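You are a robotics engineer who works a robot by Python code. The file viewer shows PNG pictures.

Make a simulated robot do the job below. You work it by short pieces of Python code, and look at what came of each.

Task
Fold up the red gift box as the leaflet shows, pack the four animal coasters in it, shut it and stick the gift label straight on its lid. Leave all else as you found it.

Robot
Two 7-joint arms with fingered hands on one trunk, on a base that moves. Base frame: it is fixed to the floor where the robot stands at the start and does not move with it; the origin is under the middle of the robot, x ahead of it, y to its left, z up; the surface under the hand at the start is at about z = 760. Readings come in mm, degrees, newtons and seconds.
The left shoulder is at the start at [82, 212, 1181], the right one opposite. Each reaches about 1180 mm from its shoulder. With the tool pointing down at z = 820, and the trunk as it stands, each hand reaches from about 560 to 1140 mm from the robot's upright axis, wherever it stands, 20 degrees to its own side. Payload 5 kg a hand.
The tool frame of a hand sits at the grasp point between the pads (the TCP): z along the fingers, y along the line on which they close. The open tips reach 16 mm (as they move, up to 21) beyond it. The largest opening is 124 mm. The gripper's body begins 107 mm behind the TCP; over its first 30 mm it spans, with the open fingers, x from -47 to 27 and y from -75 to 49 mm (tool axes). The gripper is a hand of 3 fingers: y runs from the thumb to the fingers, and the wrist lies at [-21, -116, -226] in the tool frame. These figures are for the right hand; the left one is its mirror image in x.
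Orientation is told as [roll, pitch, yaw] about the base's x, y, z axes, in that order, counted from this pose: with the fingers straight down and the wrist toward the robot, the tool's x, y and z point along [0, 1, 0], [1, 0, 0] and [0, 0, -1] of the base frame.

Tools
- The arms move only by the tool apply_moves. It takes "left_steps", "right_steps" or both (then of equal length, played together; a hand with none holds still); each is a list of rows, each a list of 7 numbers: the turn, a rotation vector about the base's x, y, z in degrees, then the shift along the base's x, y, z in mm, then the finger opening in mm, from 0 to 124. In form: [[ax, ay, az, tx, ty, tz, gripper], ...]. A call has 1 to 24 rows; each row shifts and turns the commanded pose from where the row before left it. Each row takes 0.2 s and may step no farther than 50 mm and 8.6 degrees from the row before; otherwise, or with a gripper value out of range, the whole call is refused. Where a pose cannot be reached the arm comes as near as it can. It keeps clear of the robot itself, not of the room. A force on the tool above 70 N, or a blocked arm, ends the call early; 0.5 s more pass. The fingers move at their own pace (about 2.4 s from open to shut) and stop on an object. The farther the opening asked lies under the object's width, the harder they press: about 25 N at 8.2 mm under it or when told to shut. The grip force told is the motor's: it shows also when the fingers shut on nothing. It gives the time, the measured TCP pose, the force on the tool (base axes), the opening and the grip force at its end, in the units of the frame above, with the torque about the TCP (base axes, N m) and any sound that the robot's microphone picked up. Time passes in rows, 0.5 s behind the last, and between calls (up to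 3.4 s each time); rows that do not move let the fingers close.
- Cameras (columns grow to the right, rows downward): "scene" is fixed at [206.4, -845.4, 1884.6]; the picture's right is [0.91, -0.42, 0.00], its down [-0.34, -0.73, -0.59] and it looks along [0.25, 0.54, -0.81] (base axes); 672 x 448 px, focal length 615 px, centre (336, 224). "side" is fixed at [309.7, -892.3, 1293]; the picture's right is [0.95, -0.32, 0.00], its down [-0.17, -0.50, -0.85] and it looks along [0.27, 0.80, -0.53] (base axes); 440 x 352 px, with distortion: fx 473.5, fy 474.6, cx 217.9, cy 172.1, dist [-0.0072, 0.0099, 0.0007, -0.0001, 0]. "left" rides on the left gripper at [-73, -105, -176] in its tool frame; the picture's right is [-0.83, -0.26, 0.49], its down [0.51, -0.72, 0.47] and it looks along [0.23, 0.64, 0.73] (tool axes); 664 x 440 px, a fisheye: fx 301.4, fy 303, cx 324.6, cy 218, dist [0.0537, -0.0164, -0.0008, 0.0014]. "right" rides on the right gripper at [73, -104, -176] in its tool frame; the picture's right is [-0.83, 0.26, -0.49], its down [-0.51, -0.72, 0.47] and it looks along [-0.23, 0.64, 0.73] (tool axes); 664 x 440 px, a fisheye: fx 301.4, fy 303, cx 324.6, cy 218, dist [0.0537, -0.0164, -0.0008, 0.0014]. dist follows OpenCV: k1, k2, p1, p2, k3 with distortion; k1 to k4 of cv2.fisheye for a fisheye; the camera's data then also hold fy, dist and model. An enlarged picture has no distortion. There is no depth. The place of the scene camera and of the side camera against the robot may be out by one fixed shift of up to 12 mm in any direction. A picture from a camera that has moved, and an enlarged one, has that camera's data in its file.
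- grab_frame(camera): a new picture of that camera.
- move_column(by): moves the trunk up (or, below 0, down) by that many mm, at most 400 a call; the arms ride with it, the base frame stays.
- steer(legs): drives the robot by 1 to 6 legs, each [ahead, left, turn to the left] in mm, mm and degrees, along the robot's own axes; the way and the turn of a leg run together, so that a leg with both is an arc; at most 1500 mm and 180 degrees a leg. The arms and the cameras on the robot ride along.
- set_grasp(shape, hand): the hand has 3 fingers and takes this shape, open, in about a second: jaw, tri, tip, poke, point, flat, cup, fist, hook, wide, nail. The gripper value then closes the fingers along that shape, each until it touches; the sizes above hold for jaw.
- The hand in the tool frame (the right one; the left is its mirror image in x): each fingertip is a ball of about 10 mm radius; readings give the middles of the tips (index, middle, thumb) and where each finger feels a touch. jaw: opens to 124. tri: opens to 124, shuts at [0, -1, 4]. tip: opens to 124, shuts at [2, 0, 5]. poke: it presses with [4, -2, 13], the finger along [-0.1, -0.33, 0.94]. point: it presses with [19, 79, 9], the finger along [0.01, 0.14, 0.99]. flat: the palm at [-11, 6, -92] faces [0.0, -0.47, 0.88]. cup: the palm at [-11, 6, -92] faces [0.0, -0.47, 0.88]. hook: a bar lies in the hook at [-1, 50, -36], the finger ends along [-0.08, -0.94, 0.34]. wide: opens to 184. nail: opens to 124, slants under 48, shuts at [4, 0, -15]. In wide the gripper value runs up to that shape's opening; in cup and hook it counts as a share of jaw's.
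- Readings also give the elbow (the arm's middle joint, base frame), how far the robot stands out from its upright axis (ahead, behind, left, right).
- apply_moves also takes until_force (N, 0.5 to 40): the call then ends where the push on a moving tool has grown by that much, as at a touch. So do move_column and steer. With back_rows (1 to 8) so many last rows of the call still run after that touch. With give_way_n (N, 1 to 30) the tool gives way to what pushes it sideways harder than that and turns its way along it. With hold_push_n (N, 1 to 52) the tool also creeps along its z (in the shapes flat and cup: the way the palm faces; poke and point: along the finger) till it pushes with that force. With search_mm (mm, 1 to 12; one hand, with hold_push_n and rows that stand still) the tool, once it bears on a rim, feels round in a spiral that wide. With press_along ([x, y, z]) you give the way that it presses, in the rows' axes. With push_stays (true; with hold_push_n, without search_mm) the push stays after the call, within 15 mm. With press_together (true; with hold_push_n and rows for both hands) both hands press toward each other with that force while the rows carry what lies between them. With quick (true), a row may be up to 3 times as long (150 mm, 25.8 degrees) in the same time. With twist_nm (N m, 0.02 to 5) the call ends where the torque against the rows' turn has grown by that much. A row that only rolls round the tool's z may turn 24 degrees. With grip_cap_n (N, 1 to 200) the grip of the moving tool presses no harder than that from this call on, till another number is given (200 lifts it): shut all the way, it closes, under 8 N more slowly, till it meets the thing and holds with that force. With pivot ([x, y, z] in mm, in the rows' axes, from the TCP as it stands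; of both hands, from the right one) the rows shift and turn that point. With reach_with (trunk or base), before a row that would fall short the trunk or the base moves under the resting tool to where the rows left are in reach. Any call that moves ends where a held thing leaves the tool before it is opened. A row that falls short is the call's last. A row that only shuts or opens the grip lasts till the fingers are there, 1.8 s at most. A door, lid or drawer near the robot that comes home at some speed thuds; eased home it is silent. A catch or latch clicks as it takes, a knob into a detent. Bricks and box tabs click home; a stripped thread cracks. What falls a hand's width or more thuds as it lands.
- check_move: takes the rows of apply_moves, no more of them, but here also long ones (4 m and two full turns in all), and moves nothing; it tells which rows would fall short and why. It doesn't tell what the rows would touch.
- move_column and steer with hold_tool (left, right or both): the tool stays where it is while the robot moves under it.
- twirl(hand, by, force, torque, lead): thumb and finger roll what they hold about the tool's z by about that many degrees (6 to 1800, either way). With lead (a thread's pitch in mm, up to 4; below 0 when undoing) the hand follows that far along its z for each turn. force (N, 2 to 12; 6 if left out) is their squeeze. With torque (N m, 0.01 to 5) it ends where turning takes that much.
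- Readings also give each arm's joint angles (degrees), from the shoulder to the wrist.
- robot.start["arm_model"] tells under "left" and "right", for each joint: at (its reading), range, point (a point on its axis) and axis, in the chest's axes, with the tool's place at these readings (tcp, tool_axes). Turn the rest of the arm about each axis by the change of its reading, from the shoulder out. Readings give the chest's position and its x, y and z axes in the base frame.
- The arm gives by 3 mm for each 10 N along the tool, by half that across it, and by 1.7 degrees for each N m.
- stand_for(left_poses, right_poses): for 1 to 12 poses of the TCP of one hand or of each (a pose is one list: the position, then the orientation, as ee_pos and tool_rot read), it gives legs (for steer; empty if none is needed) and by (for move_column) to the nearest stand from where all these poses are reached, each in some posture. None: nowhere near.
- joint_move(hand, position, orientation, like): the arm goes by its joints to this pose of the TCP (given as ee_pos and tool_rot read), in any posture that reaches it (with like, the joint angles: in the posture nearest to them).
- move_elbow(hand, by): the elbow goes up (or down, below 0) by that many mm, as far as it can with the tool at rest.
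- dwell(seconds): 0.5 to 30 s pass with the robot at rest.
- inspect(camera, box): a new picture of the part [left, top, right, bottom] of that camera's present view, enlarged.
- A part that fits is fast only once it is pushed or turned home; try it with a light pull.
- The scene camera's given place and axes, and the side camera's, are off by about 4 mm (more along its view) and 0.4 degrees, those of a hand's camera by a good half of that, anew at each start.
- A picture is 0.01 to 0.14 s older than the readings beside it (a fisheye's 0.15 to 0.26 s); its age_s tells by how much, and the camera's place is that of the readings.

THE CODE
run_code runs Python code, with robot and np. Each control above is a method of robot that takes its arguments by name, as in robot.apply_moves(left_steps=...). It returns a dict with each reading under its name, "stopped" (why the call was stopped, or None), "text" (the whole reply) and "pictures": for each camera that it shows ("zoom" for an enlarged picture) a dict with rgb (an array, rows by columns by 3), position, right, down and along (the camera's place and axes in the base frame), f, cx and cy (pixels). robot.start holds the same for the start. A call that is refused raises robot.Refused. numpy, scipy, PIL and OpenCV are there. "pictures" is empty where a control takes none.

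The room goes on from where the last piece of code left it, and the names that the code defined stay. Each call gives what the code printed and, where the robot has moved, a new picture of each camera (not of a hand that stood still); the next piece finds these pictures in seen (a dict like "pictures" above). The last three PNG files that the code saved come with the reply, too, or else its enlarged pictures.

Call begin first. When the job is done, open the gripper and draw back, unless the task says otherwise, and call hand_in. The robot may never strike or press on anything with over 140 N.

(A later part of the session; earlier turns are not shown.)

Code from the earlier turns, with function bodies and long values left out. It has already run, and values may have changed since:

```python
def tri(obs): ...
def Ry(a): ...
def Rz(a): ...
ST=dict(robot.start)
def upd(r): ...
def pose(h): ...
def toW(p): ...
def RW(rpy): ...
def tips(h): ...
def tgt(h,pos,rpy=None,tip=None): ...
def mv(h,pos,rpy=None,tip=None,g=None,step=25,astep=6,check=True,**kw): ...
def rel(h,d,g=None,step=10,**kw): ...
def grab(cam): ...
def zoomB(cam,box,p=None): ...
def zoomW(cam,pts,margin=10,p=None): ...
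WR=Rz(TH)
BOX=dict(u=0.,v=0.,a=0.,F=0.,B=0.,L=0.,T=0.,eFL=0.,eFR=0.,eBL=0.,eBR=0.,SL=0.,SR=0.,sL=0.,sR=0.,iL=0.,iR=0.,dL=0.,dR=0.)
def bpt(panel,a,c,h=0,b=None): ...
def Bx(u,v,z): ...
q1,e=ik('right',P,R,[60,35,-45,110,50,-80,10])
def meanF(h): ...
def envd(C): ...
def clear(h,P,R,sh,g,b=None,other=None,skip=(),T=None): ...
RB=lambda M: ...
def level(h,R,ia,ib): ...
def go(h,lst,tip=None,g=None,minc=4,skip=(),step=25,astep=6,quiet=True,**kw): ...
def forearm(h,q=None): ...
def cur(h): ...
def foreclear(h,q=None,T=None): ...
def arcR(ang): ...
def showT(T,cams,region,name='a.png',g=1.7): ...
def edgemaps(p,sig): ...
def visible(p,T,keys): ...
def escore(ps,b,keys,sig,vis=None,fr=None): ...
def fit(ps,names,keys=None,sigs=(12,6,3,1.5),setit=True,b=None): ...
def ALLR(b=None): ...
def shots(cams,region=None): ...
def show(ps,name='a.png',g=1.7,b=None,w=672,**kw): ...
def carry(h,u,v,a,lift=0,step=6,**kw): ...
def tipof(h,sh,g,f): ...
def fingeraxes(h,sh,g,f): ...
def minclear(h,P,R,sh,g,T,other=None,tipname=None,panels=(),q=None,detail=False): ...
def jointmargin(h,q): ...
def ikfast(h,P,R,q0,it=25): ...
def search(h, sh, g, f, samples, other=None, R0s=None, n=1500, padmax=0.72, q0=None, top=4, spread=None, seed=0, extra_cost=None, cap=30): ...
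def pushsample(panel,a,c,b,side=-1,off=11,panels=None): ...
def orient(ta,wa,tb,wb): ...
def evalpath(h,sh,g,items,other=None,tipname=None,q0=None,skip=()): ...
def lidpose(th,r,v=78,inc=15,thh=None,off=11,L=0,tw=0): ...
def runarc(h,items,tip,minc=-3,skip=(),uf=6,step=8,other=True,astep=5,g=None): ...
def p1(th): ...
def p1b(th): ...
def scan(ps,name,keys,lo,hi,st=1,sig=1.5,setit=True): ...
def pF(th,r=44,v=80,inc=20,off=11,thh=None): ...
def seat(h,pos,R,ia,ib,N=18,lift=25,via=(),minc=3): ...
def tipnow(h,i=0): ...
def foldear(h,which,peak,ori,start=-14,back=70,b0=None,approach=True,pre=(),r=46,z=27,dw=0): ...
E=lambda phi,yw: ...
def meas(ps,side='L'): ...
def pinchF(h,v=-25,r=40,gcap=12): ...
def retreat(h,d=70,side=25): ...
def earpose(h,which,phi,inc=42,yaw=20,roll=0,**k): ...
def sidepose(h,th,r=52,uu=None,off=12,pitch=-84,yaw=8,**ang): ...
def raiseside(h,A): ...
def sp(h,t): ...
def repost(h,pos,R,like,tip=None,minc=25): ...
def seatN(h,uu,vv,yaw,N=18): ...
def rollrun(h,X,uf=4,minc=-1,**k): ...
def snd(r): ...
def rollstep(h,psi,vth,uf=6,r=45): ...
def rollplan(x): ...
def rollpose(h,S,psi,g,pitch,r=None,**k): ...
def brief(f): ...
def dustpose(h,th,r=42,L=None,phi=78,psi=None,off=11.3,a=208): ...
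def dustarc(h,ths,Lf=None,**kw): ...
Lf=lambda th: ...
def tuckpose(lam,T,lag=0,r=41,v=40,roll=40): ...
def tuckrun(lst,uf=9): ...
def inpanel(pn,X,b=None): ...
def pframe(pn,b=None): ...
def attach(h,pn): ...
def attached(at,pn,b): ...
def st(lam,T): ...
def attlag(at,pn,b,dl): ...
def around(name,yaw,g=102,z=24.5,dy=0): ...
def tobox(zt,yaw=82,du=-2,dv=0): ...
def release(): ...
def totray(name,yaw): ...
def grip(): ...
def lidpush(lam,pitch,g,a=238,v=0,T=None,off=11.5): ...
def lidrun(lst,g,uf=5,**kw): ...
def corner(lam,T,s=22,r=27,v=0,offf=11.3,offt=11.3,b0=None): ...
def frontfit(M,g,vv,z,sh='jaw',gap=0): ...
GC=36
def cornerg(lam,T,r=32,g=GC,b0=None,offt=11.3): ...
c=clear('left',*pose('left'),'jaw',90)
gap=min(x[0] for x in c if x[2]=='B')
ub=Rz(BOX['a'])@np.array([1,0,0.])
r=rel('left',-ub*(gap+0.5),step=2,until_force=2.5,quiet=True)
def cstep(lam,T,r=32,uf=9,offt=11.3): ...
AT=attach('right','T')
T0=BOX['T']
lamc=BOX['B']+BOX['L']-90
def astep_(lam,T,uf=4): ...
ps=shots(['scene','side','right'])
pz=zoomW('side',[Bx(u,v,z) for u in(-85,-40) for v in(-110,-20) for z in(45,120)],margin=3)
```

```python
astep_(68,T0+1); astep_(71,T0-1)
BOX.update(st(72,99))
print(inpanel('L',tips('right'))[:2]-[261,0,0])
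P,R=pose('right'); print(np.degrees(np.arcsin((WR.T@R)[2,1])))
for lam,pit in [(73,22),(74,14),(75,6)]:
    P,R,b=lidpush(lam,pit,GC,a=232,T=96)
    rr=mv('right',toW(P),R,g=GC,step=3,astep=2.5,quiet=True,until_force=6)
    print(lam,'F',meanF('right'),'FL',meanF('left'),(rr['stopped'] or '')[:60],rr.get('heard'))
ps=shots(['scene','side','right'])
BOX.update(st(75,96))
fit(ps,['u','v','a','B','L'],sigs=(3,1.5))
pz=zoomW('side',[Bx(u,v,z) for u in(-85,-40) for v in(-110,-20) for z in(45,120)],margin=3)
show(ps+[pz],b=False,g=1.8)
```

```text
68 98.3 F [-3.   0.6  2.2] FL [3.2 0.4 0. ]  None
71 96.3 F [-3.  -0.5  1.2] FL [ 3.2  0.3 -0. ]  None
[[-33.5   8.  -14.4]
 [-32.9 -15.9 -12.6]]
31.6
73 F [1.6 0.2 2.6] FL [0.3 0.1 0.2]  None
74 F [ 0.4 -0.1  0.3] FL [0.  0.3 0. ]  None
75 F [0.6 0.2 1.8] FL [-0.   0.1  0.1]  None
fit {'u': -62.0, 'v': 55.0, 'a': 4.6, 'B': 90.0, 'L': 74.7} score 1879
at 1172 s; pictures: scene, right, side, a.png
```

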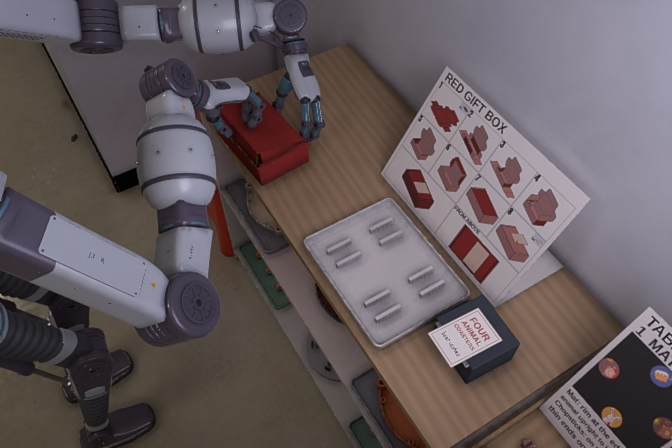

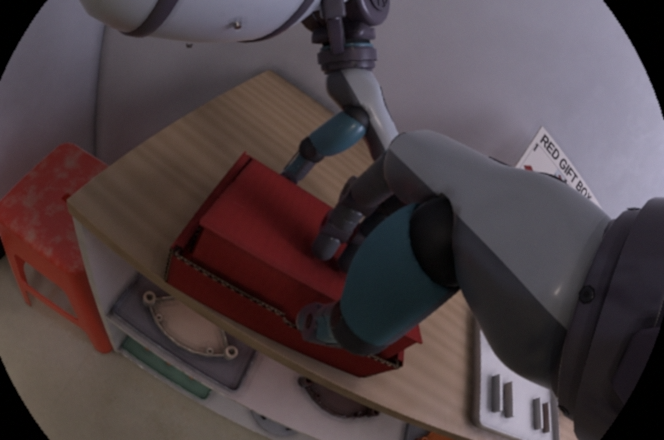

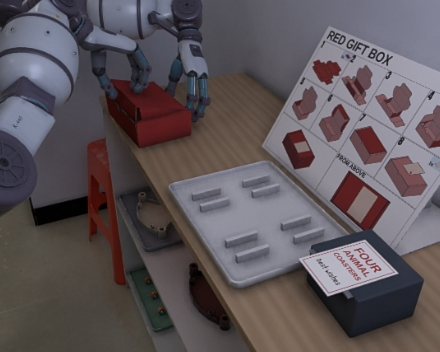

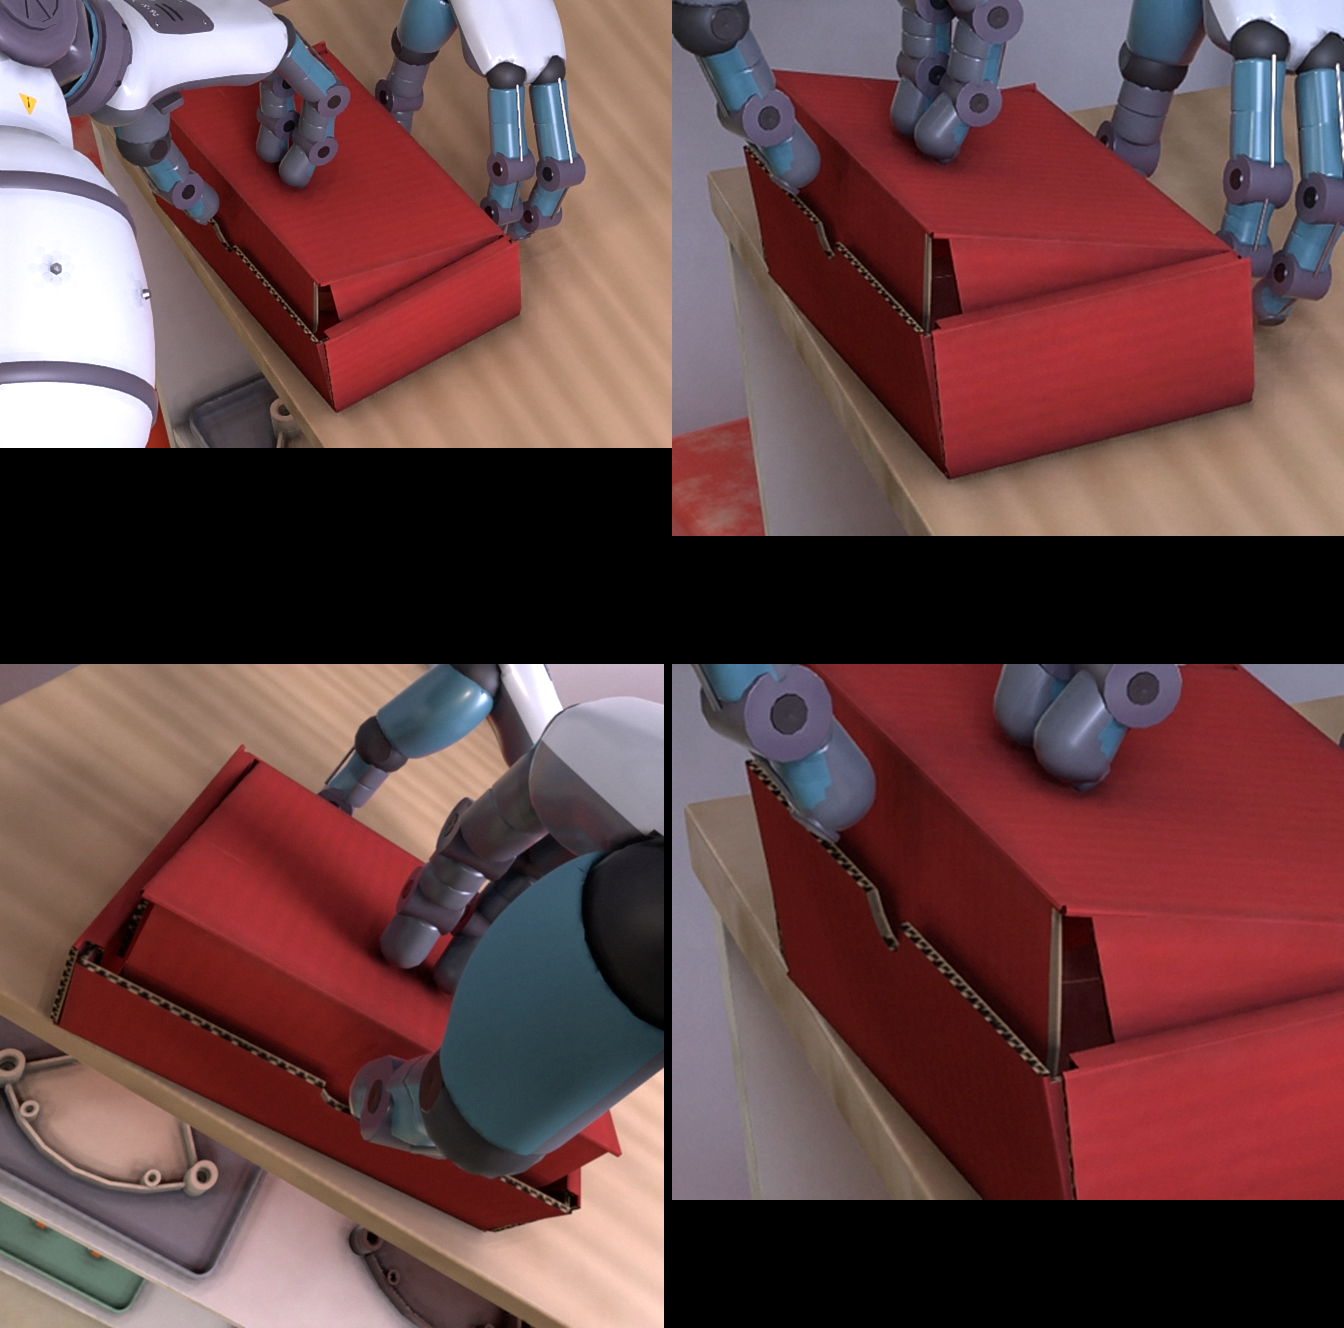

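```python
for lam,pit in [(80,4),(85,2),(88,2),(90,2)]:
    P,R,b=lidpush(lam,pit,GC,a=234,T=90)
    rr=mv('right',toW(P),R,g=GC,step=2,astep=2.5,quiet=True,until_force=6)
    h1=rr.get('heard'); F=meanF('right')
    print(lam,'F',F,np.round(tips('right')[:2,2],1),(rr['stopped'] or '')[:60],h1,ST.get('heard') if False else '')
rr=robot.dwell(seconds=0.5); print(rr.get('heard'))
ps=shots(['scene','side','right'])
BOX.update(st(90,90))
fit(ps,['u','v','a','B','L'],sigs=(3,1.5))
pz=zoomW('side',[Bx(u,v,z) for u in(-85,-40) for v in(-110,-20) for z in(30,100)],margin=3)
show(ps+[pz],b=False,g=1.8)
```

```text
80 F [0.2 0.5 2.3] [94.6 93.6]  None 
85 F [0.4 0.4 1.2] [84.2 84.4]  None 
88 F [-0.2  0.   1.2] [78. 78.]  None 
90 F [ 0.2 -0.   0.8] [75.5 75. ]  None 
None
fit {'u': -62.9, 'v': 55.4, 'a': 4.7, 'B': 90.1, 'L': 91.0} score 1745
at 1180 s; pictures: scene, right, side, a.png
```

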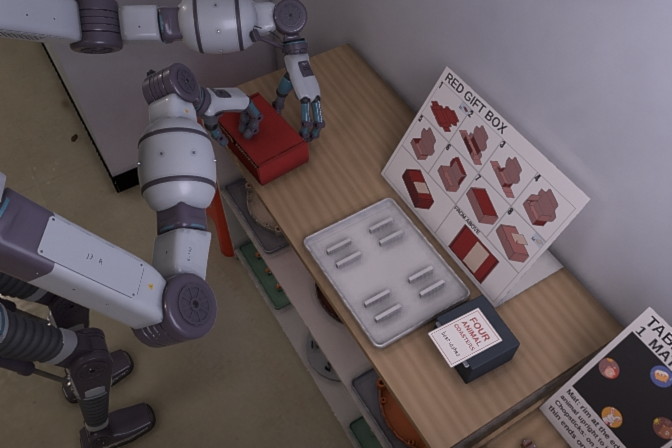

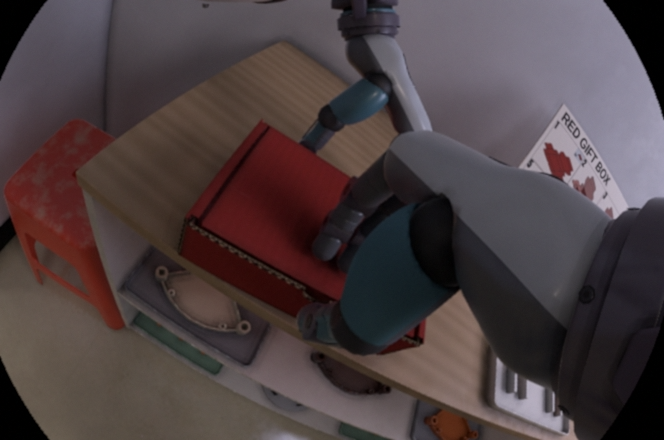

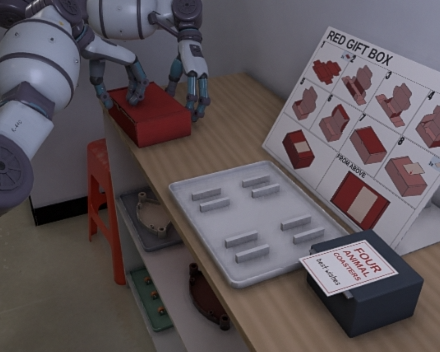

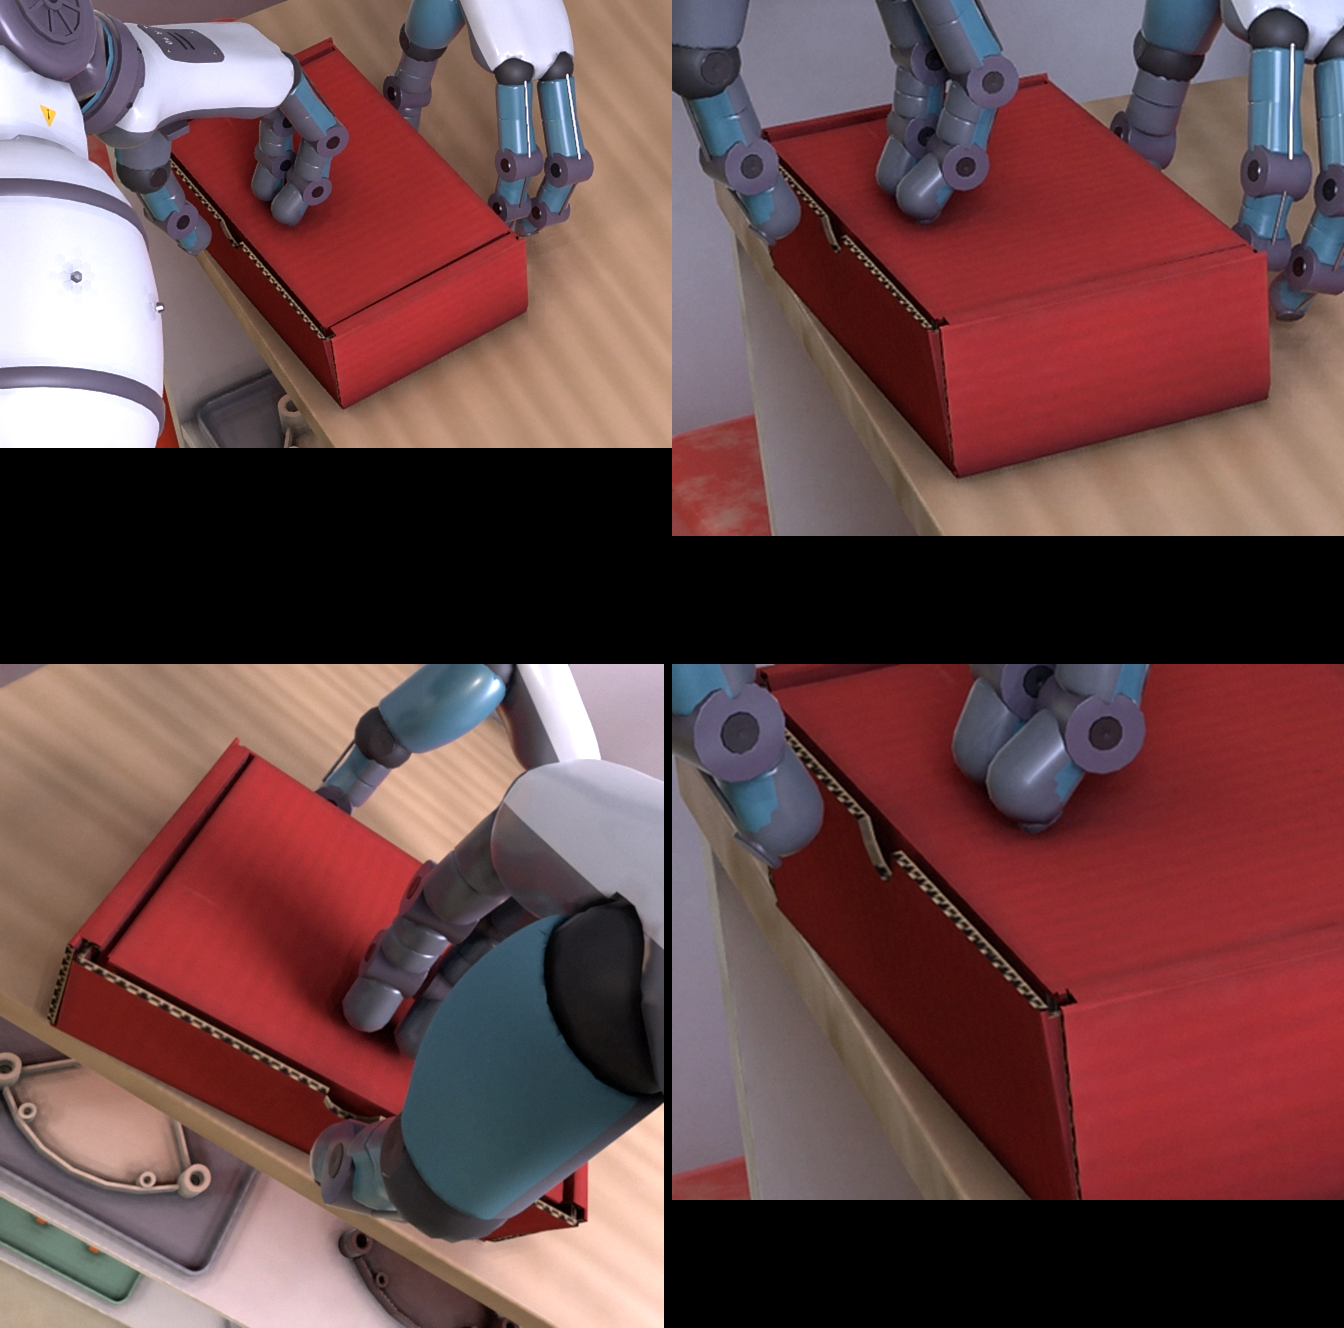

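```python
for i in range(4):
    rr=rel('right',[0,0,-1.5],step=0.75,until_force=3,quiet=True); F=meanF('right')
    print(i,F,np.round(tips('right')[:2,2],1),(rr['stopped'] or '')[:40],rr.get('heard'))
    if F[2]>3.5: break
ps=shots(['scene','side','right']); fit(ps,['u','v','a','B','L'],sigs=(3,1.5))
rr=upd(robot.dwell(seconds=5)); print(meanF('right'))
for i in range(5):
    rr=rel('right',[0,0,2.5],step=1.25,quiet=True); F=meanF('right')
    print(i,F,np.round(tips('right')[:2,2],1),rr.get('heard'))
rel('right',[0,0,25],step=5,quiet=True)
ps=shots(['scene','side','right'])
fit(ps,['u','v','a','B','L'],sigs=(4,2,1.5))
pz=zoomW('side',[Bx(u,v,z) for u in(-85,-40) for v in(-110,-20) for z in(30,100)],margin=3)
show(ps+[pz],b=False,g=1.8)
```

```text
0 [-0.3 -0.1  0.7] [73.7 73.6]  None
1 [0.3 0.6 1.5] [73.2 73.1]  None
2 [ 0.6 -0.6  1.5] [72.9 73.8] stopped in row 2 (right hand): the force None
3 [-0.4  0.2  1.7] [75.2 74.9] stopped in row 2 (right hand): the force None
fit {'u': -63.0, 'v': 54.5, 'a': 4.7, 'B': 90.0, 'L': 92.0} score 1657
[-0.2  0.4  1.2]
0 [-0.2  0.1 -0. ] [75.7 76.1] None
1 [0.2 0.3 0.3] [77.8 78.2] None
2 [-0.1  0.1  0.2] [80.3 80.7] None
3 [ 0.3 -0.1  0.2] [82.5 82.9] None
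4 [-0.4 -0.2 -0. ] [84.8 85.2] None
fit {'u': -62.8, 'v': 54.4, 'a': 4.6, 'B': 90.3, 'L': 91.4} score 1802
at 1200 s; pictures: scene, right, side, a.png
```

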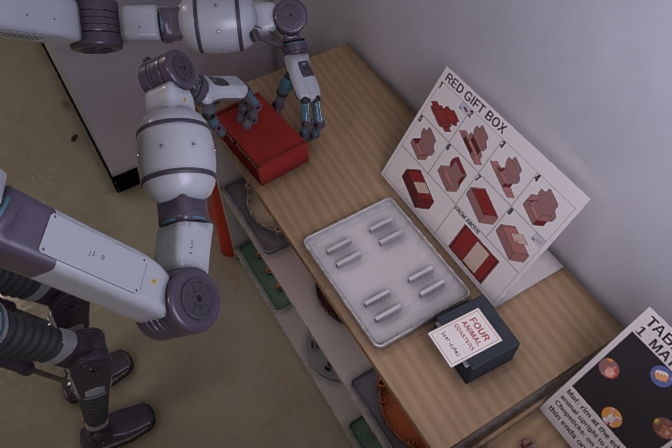

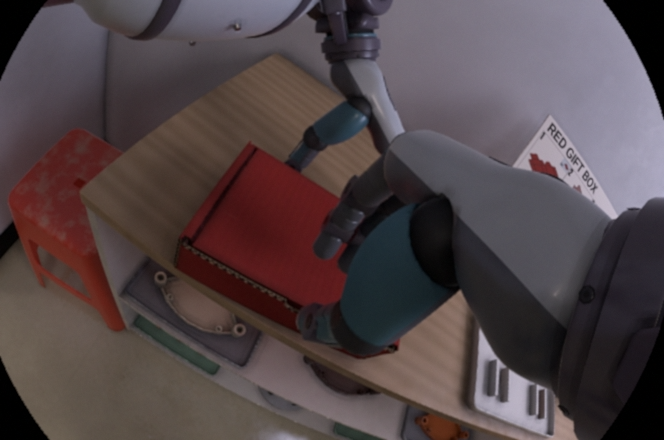

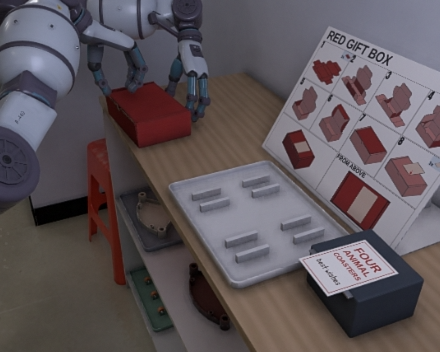

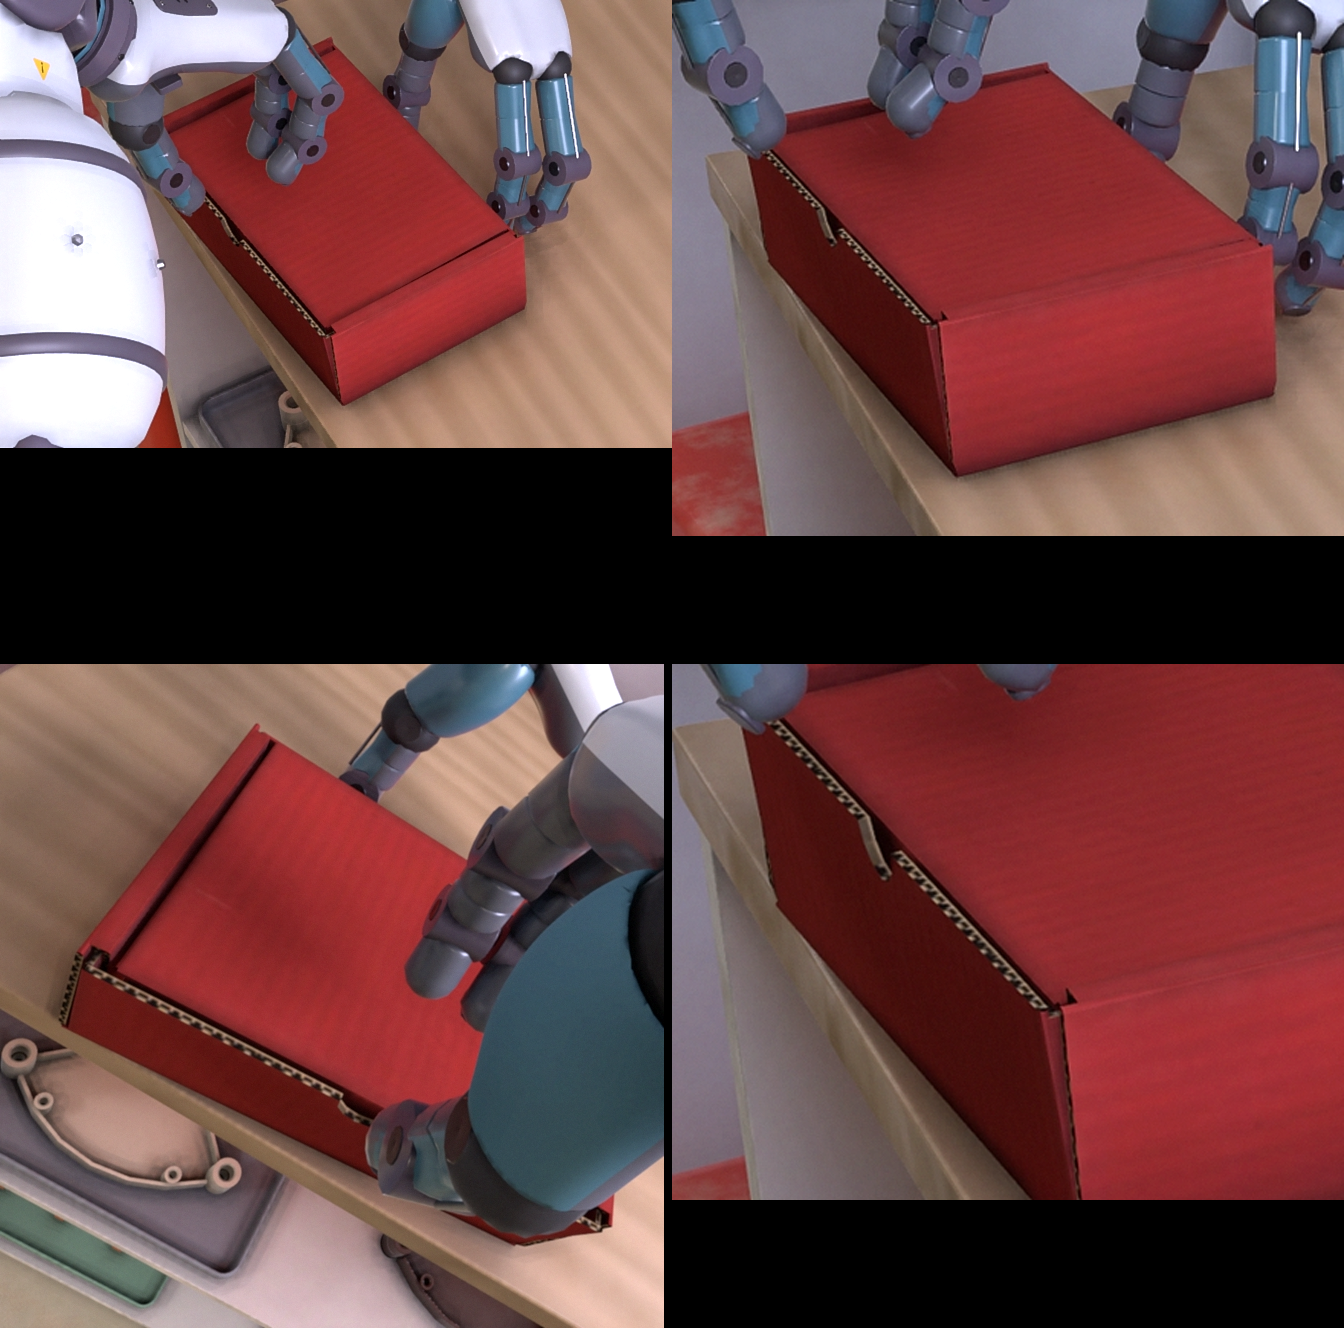

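```python
R=RB(Ry(-25))
tt=tipof('right','jaw',GC,'t')
P,_=tgt('right',Bx(-95,30,48),R,tt)
print(clear('right',P,R,'jaw',GC)[:5])
P2,_=tgt('right',Bx(-77,30,48),R,tt)
print(clear('right',P2,R,'jaw',GC)[:5])
R=RB(Ry(-45)); P2,_=tgt('right',Bx(-77,30,48),R,tt)
print(clear('right',P2,R,'jaw',GC)[:5], ikfast('right',P2,R,np.array(ST['right_joint angles'],float)))
print(clear('left',*pose('left'),'jaw',90)[:4])
```

```text
[(-1.2, 'mtip', 'L'), (-0.5, 'itip', 'L'), (13.1, 'ttip', 'F'), (13.4, 'itip', 'T'), (13.4, 'mtip', 'T')]
[(-4.9, 'ttip', 'F'), (-1.7, 'mtip', 'L'), (-1.1, 'itip', 'L'), (1.5, 'ttip', 'T'), (6.2, 'ttip', 'L')]
[(-4.9, 'ttip', 'F'), (1.5, 'ttip', 'T'), (6.2, 'ttip', 'L'), (13.4, 'thumb', 'F'), (15.1, 'mtip', 'L')] (array([ 35.7,  23.9, -68.6, 113. , -53.7, -66.6,  79.7]), np.float64(0.0020284124302362614))
[(3.9, 'ttip', 'B'), (4.4, 'itip', 'B'), (7.8, 'index', 'B'), (8.0, 'mtip', 'table')]
at 1200 s; pictures: none, as the robot has not moved
```

```python
pz0=zoomW('side',[Bx(u,v,z) for u in(-80,-50) for v in(-112,-80) for z in(0,70)],margin=3)
R=RB(Ry(-45))
go('right',[(Bx(-115,25,110),RB(Ry(-25))),(Bx(-100,30,48),R)],tip=tt,minc=4,step=15)
ub=Rz(BOX['a'])@np.array([1,0,0.])
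rr=rel('right',ub*32,step=1.5,until_force=3,quiet=True); print((rr['stopped'] or '')[:50],meanF('right'),meanF('left'),rr.get('heard'))
ps=shots(['scene','side','right']); fit(ps,['u','v','a','B','L','F'],sigs=(4,2,1.5))
pz1=zoomW('side',[Bx(u,v,z) for u in(-80,-50) for v in(-112,-80) for z in(0,70)],margin=3)
rel('right',-ub*25,step=4,quiet=True)
ps=shots(['scene','side','right']); fit(ps,['u','v','a','B','L','F'],sigs=(4,2,1.5))
pz2=zoomW('side',[Bx(u,v,z) for u in(-80,-50) for v in(-112,-80) for z in(0,70)],margin=3)
show([pz0,pz1,pz2,ps[1]],b=False,g=1.8)
```

```text
stopped in row 22 (right hand): the force on the t [-3.5 -0.4  0.3] [ 3.6  0.5 -0.4] None
fit {'u': -57.1, 'v': 54.6, 'a': 4.3, 'B': 90.6, 'L': 89.1, 'F': 91.8} score 1956
fit {'u': -61.3, 'v': 53.1, 'a': 5.3, 'B': 90.7, 'L': 90.3, 'F': 90.2} score 2103
at 1210 s; pictures: scene, right, left, side, a.png
```

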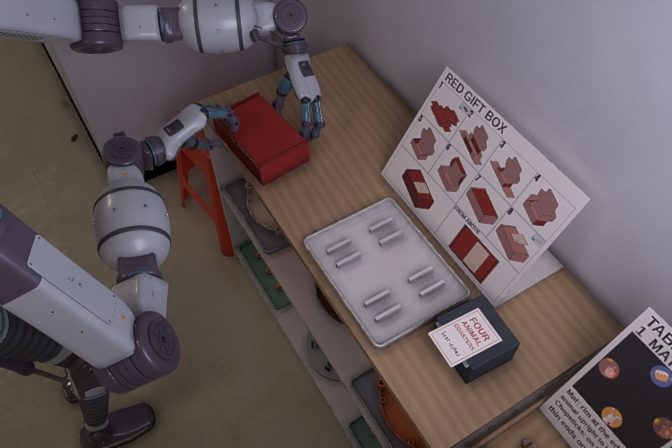

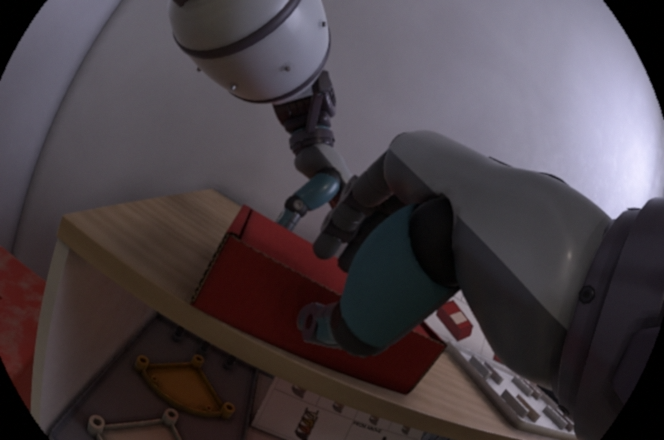

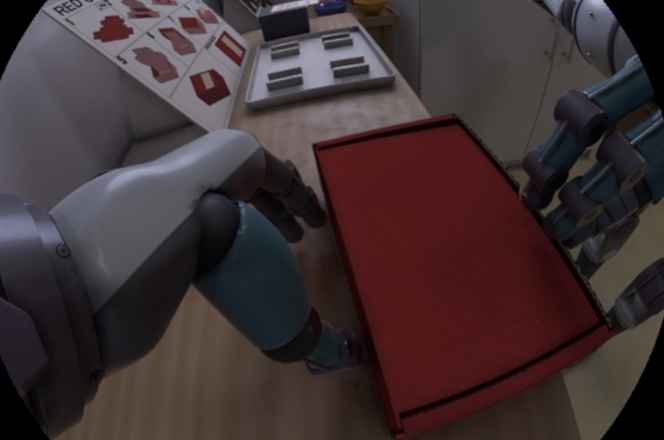

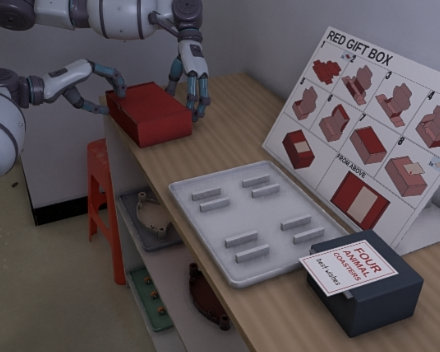

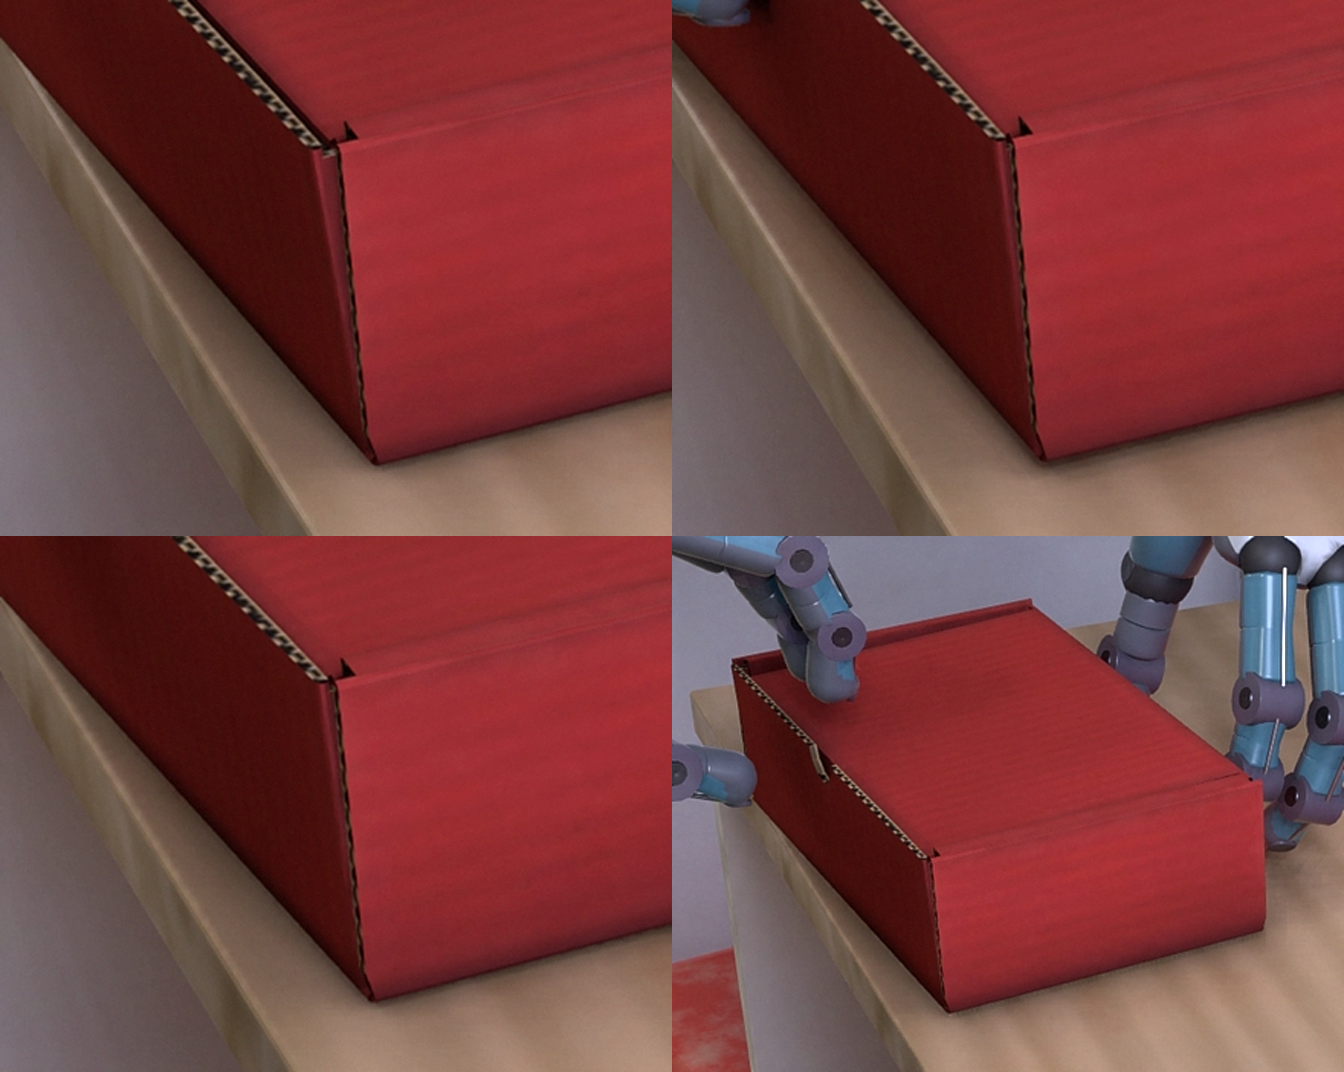

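```python
P,R=pose('left'); Pw=toW(P)
go('left',[(Pw+ub*20+[0,0,10],R),(Pw+ub*20+[0,60,100],R),(Bx(-20,230,130),RB(Rz(-60)))],minc=3)
print(ST['left_joint angles'])
go('right',[(Bx(-110,0,130),RB(Ry(-30))),([-130,-300,190],RW([0,-20,0])),([-110,-560,190],RW([0,-15,-10]))],minc=10)
print(ST['right_joint angles'])
LB=[[u,v,z] for u in(-40,180) for v in(-565,-715) for z in(0,70)]
pl1=zoomW('scene',LB,margin=4); pl2=zoomW('side',LB,margin=4); pl3=zoomW('right',LB,margin=4)
show([pl1,pl2,pl3,grab('right')],b=False,g=1.1)
```

```text
[37.3, 57.9, -26.5, 112.4, 73.7, -62.4, -22.8]
[37.6, 92.9, -45.1, 115.3, 23.4, -31.4, 75.7]
at 1220 s; pictures: scene, right, left, side, a.png
```

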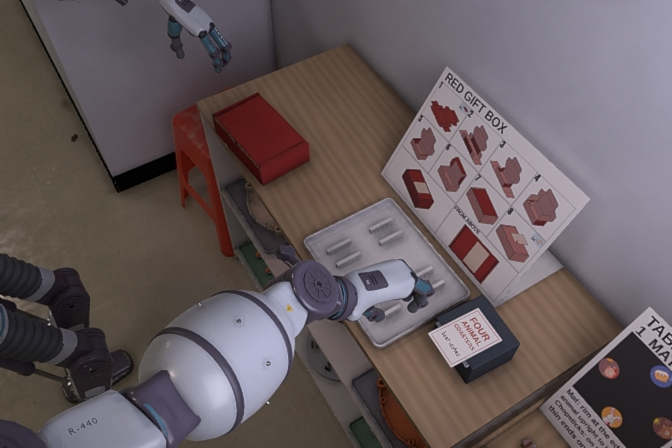

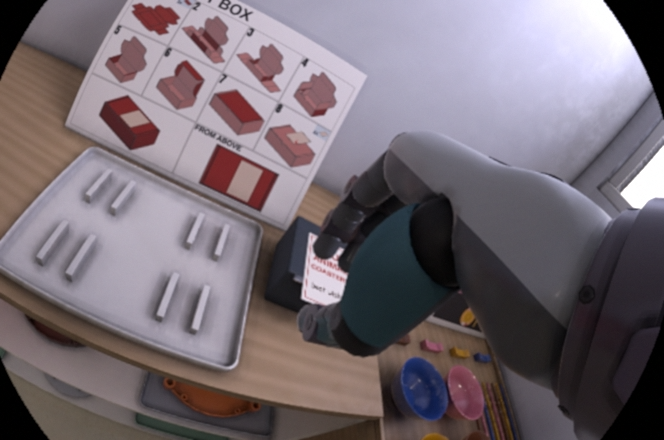

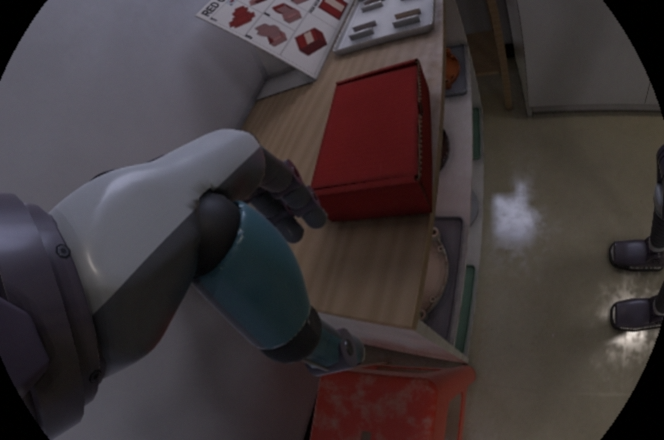

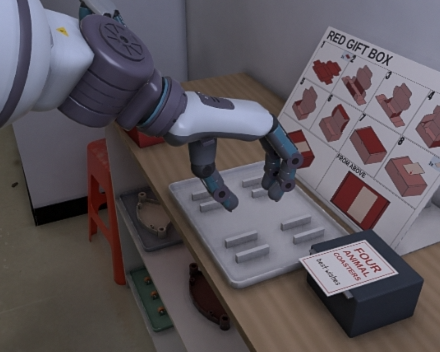

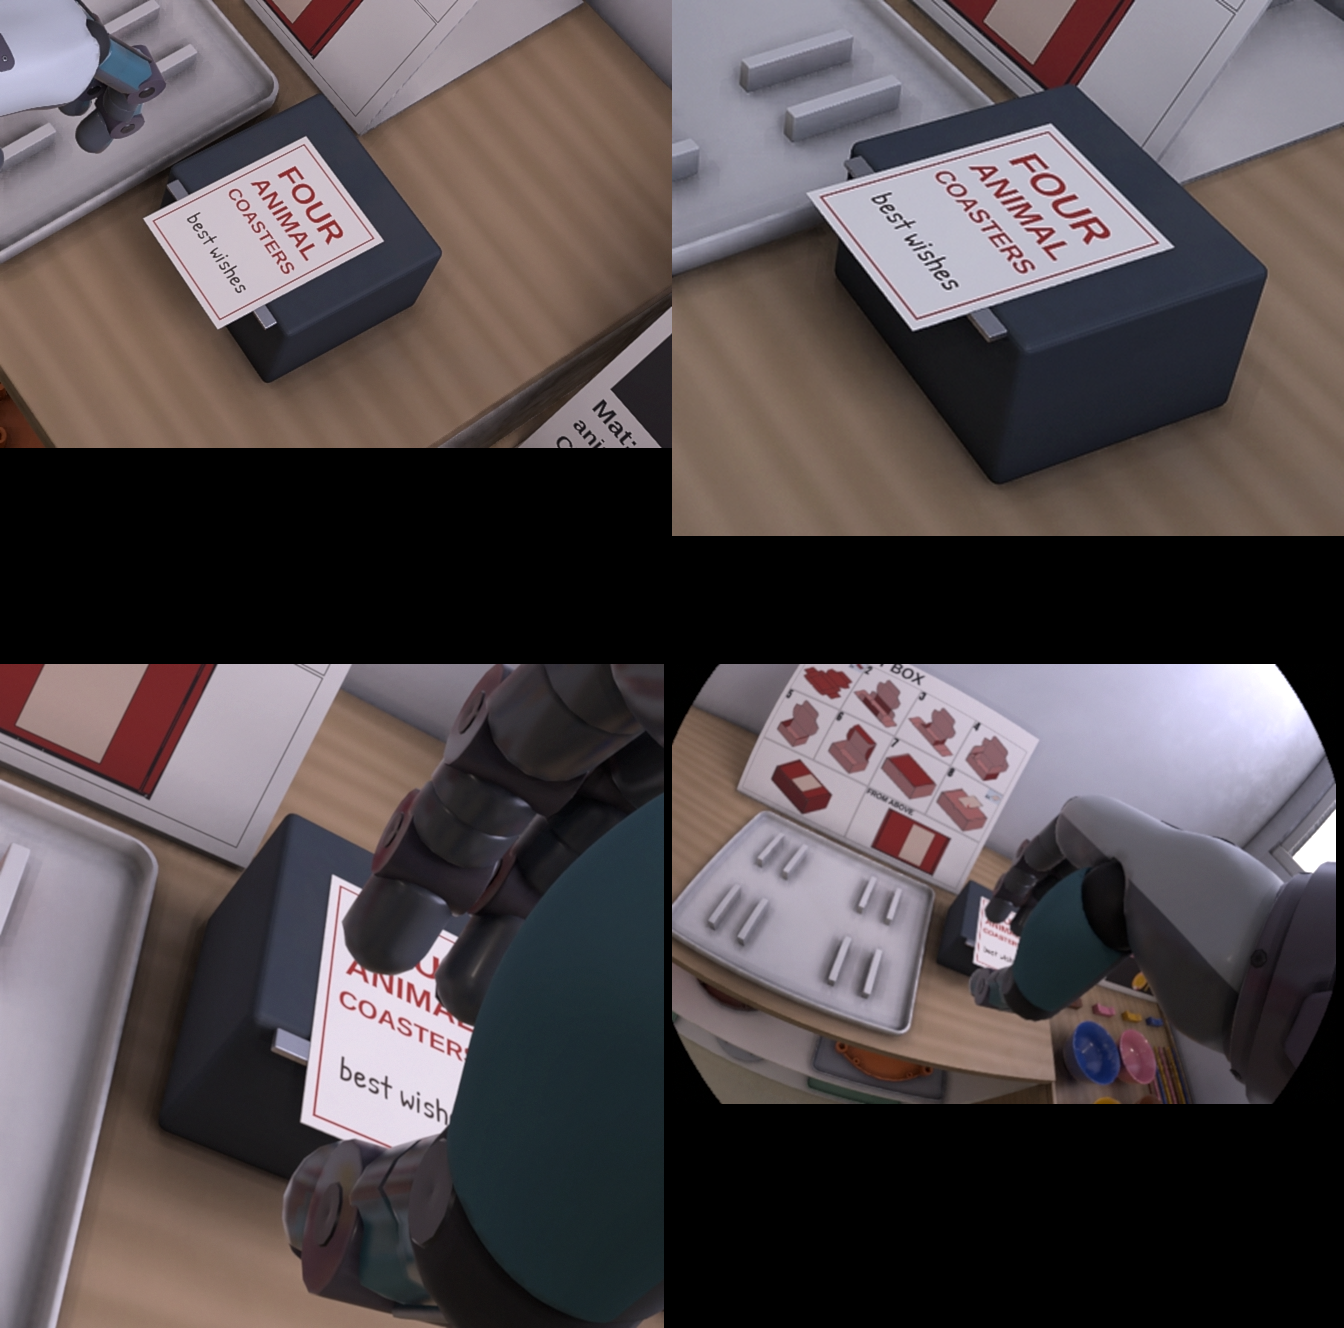

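```python
import cv2
def quad(p,init,thr=None,w=5):
    im=p['rgb'].astype(np.float32); g=cv2.GaussianBlur(im[...,1],(0,0),0.8)
    from scipy.ndimage import map_coordinates
    init=np.array(init,float); L=[]
    c=init.mean(0)
    for i in range(4):
        a,b=init[i],init[(i+1)%4]; d=(b-a)/np.linalg.norm(b-a); n=np.array([d[1],-d[0]]); n=n if n@((a+b)/2-c)>0 else -n
        pts=[]
        for t in np.linspace(0.08,0.92,40):
            o=a+(b-a)*t; s=np.arange(-w,w+.01,0.25); X=o[None]+s[:,None]*n
            v=map_coordinates(g,[X[:,1],X[:,0]],order=1); dv=-np.gradient(v); k=np.argmax(dv)
            if dv[k]>1.5: pts.append(X[k])
        pts=np.array(pts,np.float32); vx,vy,x0,y0=cv2.fitLine(pts,cv2.DIST_HUBER,0,0.01,0.01).ravel(); L.append((np.array([x0,y0]),np.array([vx,vy])))
    out=[]
    for i in range(4):
        (p1,d1),(p2,d2)=L[i-1],L[i]; t=np.linalg.solve(np.c_[d1,-d2],p2-p1); out.append(p1+t[0]*d1)
    return np.array(out)
q1=quad(pl1,[(143,217),(305,137),(383,241),(218,329)]); q2=quad(pl2,[(134,194),(380,124),(502,246),(241,331)])
print(q1,q2)
def triW(obs):
    r=tri(obs); X=r[0] if isinstance(r,tuple) else r; return toW(X),(r[1] if isinstance(r,tuple) else None)
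LC=[]
for i in range(4):
    obs=[(pl1,q1[i]),(pl2,q2[i])]
    X,e=triW(obs); LC.append(X); print(i,np.round(X,1),e)
print(triW([(pl1,q1[0]),(pl2,q2[0]),(pl3,(301,458))]),triW([(pl1,q1[1]),(pl2,q2[1]),(pl3,(333,211))]))
LC=np.array(LC); print([round(np.linalg.norm(LC[i]-LC[(i+1)%4]),1) for i in range(4)])
print('lip',triW([(pl1,(266,329)),(pl2,(320,340))]),triW([(pl1,(277,321)),(pl2,(334,333))]),triW([(pl1,(166,185)),(pl2,(172,161)),(pl3,(272,380))]))
print('bottom',triW([(pl1,(268,382)),(pl2,(327,485))]),'top',triW([(pl1,(442,252)),(pl2,(595,270))]))
pf=zoomB('right',[190,130,290,220])
show([pf],b=False,g=1.2,w=900)
```

```text
Traceback (most recent call last):
  File "code163", line 19, in <module>
    q1=quad(pl1,[(143,217),(305,137),(383,241),(218,329)]); q2=quad(pl2,[(134,194),(380,124),(502,246),(241,331)])
                                                               ~~~~^^^^^^^^^^^^^^^^^^^^^^^^^^^^^^^^^^^^^^^^^^^^^^^
  File "code163", line 14, in quad
    pts=np.array(pts,np.float32); vx,vy,x0,y0=cv2.fitLine(pts,cv2.DIST_HUBER,0,0.01,0.01).ravel(); L.append((np.array([x0,y0]),np.array([vx,vy])))
                                              ~~~~~~~~~~~^^^^^^^^^^^^^^^^^^^^^^^^^^^^^^^^
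cv2.error: OpenCV(4.12.0) /io/opencv/modules/imgproc/src/linefit.cpp:618: error: (-215:Assertion failed) npoints2 >= 0 || npoints3 >= 0 in function 'fitLine'
at 1220 s; pictures: none, as the robot has not moved
```

```python
print(pl1['rgb'].shape,pl2['rgb'].shape,pl3['rgb'].shape)
def sc(p,uv,w=672):
    k=p['rgb'].shape[1]/w if p['rgb'].shape[1]!=664 else 1
    return np.array(uv,float)*k
q1=quad(pl1,sc(pl1,[(143,217),(305,137),(383,241),(218,329)])); q2=quad(pl2,sc(pl2,[(134,194),(380,124),(502,246),(241,331)]),w=4)
print(q1,q2)
def triW(obs):
    r=tri(obs); X=r[0] if isinstance(r,tuple) else r; return np.round(toW(X),1),(np.round(r[1],1) if isinstance(r,tuple) else None)
LC=[]
for i in range(4):
    obs=[(pl1,q1[i]),(pl2,q2[i])]
    X,e=triW(obs); LC.append(X); print(i,np.round(X,1),e)
print(triW([(pl1,q1[0]),(pl2,q2[0]),(pl3,(301,458))]),triW([(pl1,q1[1]),(pl2,q2[1]),(pl3,(333,211))]))
LC=np.array(LC); print([round(np.linalg.norm(LC[i]-LC[(i+1)%4]),1) for i in range(4)])
print('lip',triW([(pl1,(266,329)),(pl2,sc(pl2,(320,340)))]),triW([(pl1,(277,321)),(pl2,sc(pl2,(334,333)))]),triW([(pl1,(166,185)),(pl2,sc(pl2,(172,161))),(pl3,(272,380))]))
print('bottom',triW([(pl1,(268,382)),(pl2,sc(pl2,(327,485)))]),'top',triW([(pl1,(442,252)),(pl2,sc(pl2,(595,270)))]))
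pf=zoomB('right',[190,130,290,220])
show([pf],b=False,g=1.2,w=pf['rgb'].shape[1]); print(pf['rgb'].shape)
```

```text
(448, 672, 3) (351, 440, 3) (664, 664, 3)
[[142.3 217.9]
 [305.6 135.5]
 [383.9 240.7]
 [217.2 329.1]] [[ 86.8 126.1]
 [247.5  80.2]
 [328.7 161.5]
 [157.1 216.2]]
0 [ -46.9 -598.8   82.6] [2.1 2.2]
1 [  66.6 -604.9   81. ] [2.6 2.6]
2 [  61.3 -680.4   81.4] [2.7 2.8]
3 [ -52.7 -674.8   84.4] [2.3 2.4]
(array([ -47.7, -599.2,   82.6]), array([2.9, 1.6, 1.4])) (array([  64. , -607. ,   83.7]), array([3.9, 2.5, 1.5]))
[np.float64(113.7), np.float64(75.7), np.float64(114.2), np.float64(76.2)]
lip (array([ -28.5, -688. ,   81.3]), array([2.3, 2.3])) (array([ -20.3, -686.7,   79.9]), array([2.8, 2.8])) (array([ -22.3, -588.7,   80.7]), array([2.5, 1.7, 0.8]))
bottom (array([ -20.2, -697.6,   13. ]), array([2.7, 2.8])) top (array([  86.3, -701.9,   78.2]), array([2.9, 2.9]))
(664, 664, 3)
at 1220 s; pictures: a.png
```

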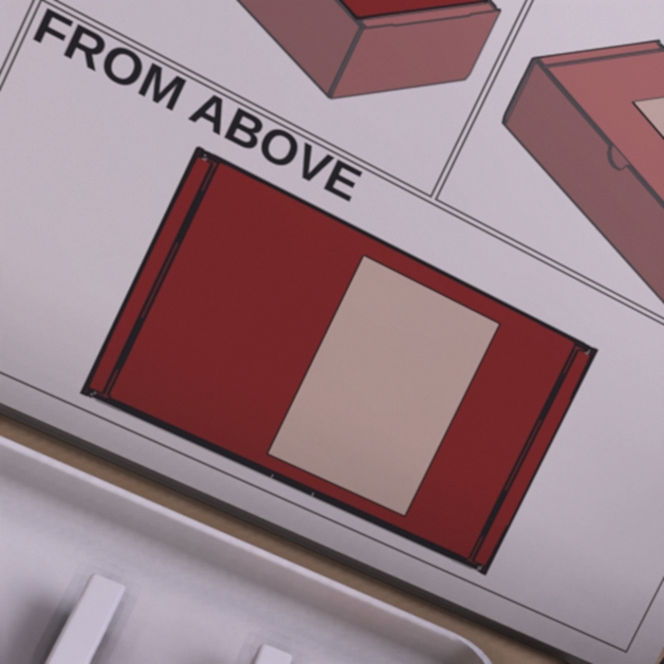

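```python
def quad2(p,init,ch=0,w=5,sign=-1):
    from scipy.ndimage import map_coordinates
    g=cv2.GaussianBlur(p['rgb'].astype(np.float32)[...,ch],(0,0),0.8); init=np.array(init,float); L=[]; c=init.mean(0)
    for i in range(4):
        a,b=init[i],init[(i+1)%4]; d=(b-a)/np.linalg.norm(b-a); n=np.array([d[1],-d[0]]); n=n if n@((a+b)/2-c)>0 else -n; pts=[]
        for t in np.linspace(0.08,0.92,40):
            o=a+(b-a)*t; s=np.arange(-w,w+.01,0.25); X=o[None]+s[:,None]*n
            v=map_coordinates(g,[X[:,1],X[:,0]],order=1); dv=sign*np.gradient(v); pts.append(X[np.argmax(dv)])
        vx,vy,x0,y0=cv2.fitLine(np.array(pts,np.float32),cv2.DIST_HUBER,0,0.01,0.01).ravel(); L.append((np.array([x0,y0]),np.array([vx,vy])))
    return np.array([L[i-1][0]+np.linalg.solve(np.c_[L[i-1][1],-L[i][1]],L[i][0]-L[i-1][0])[0]*L[i-1][1] for i in range(4)])
qb=quad2(pf,[(198,148),(598,349),(487,573),(81,392)],ch=1,sign=1); ql=quad2(pf,[(363,255),(499,323),(406,516),(268,453)],ch=1,sign=-1)
Hh=cv2.getPerspectiveTransform(qb.astype(np.float32),np.array([(68,109),(68,-109),(-68,-109),(-68,109)],np.float32))
Lq=cv2.perspectiveTransform(ql[None].astype(np.float32),Hh)[0]; print(np.round(Lq,1),Lq.mean(0))
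go('right',[([-120,-640,200],RW([0,-20,-5])),([-100,-745,175],RW([0,-25,0]))],minc=10)
print(ST['right_joint angles'],toW(np.array(ST['right_elbow'])))
LB=[[u,v,z] for u in(-60,100) for v in(-575,-710) for z in(40,90)]
pl4=zoomW('right',LB,margin=4)
show([pl4,grab('right')],b=False,g=1.0)
```

```text
[[ 56.3  17.5]
 [ 56.5 -57.1]
 [-57.  -57.1]
 [-56.9  17.4]] [ -0.3 -19.8]
[112.1, 94.3, -120.4, 88.4, -5.3, 6.4, 92.4] [-686.2 -680.4  536.9]
at 1224 s; pictures: scene, right, side, a.png
```

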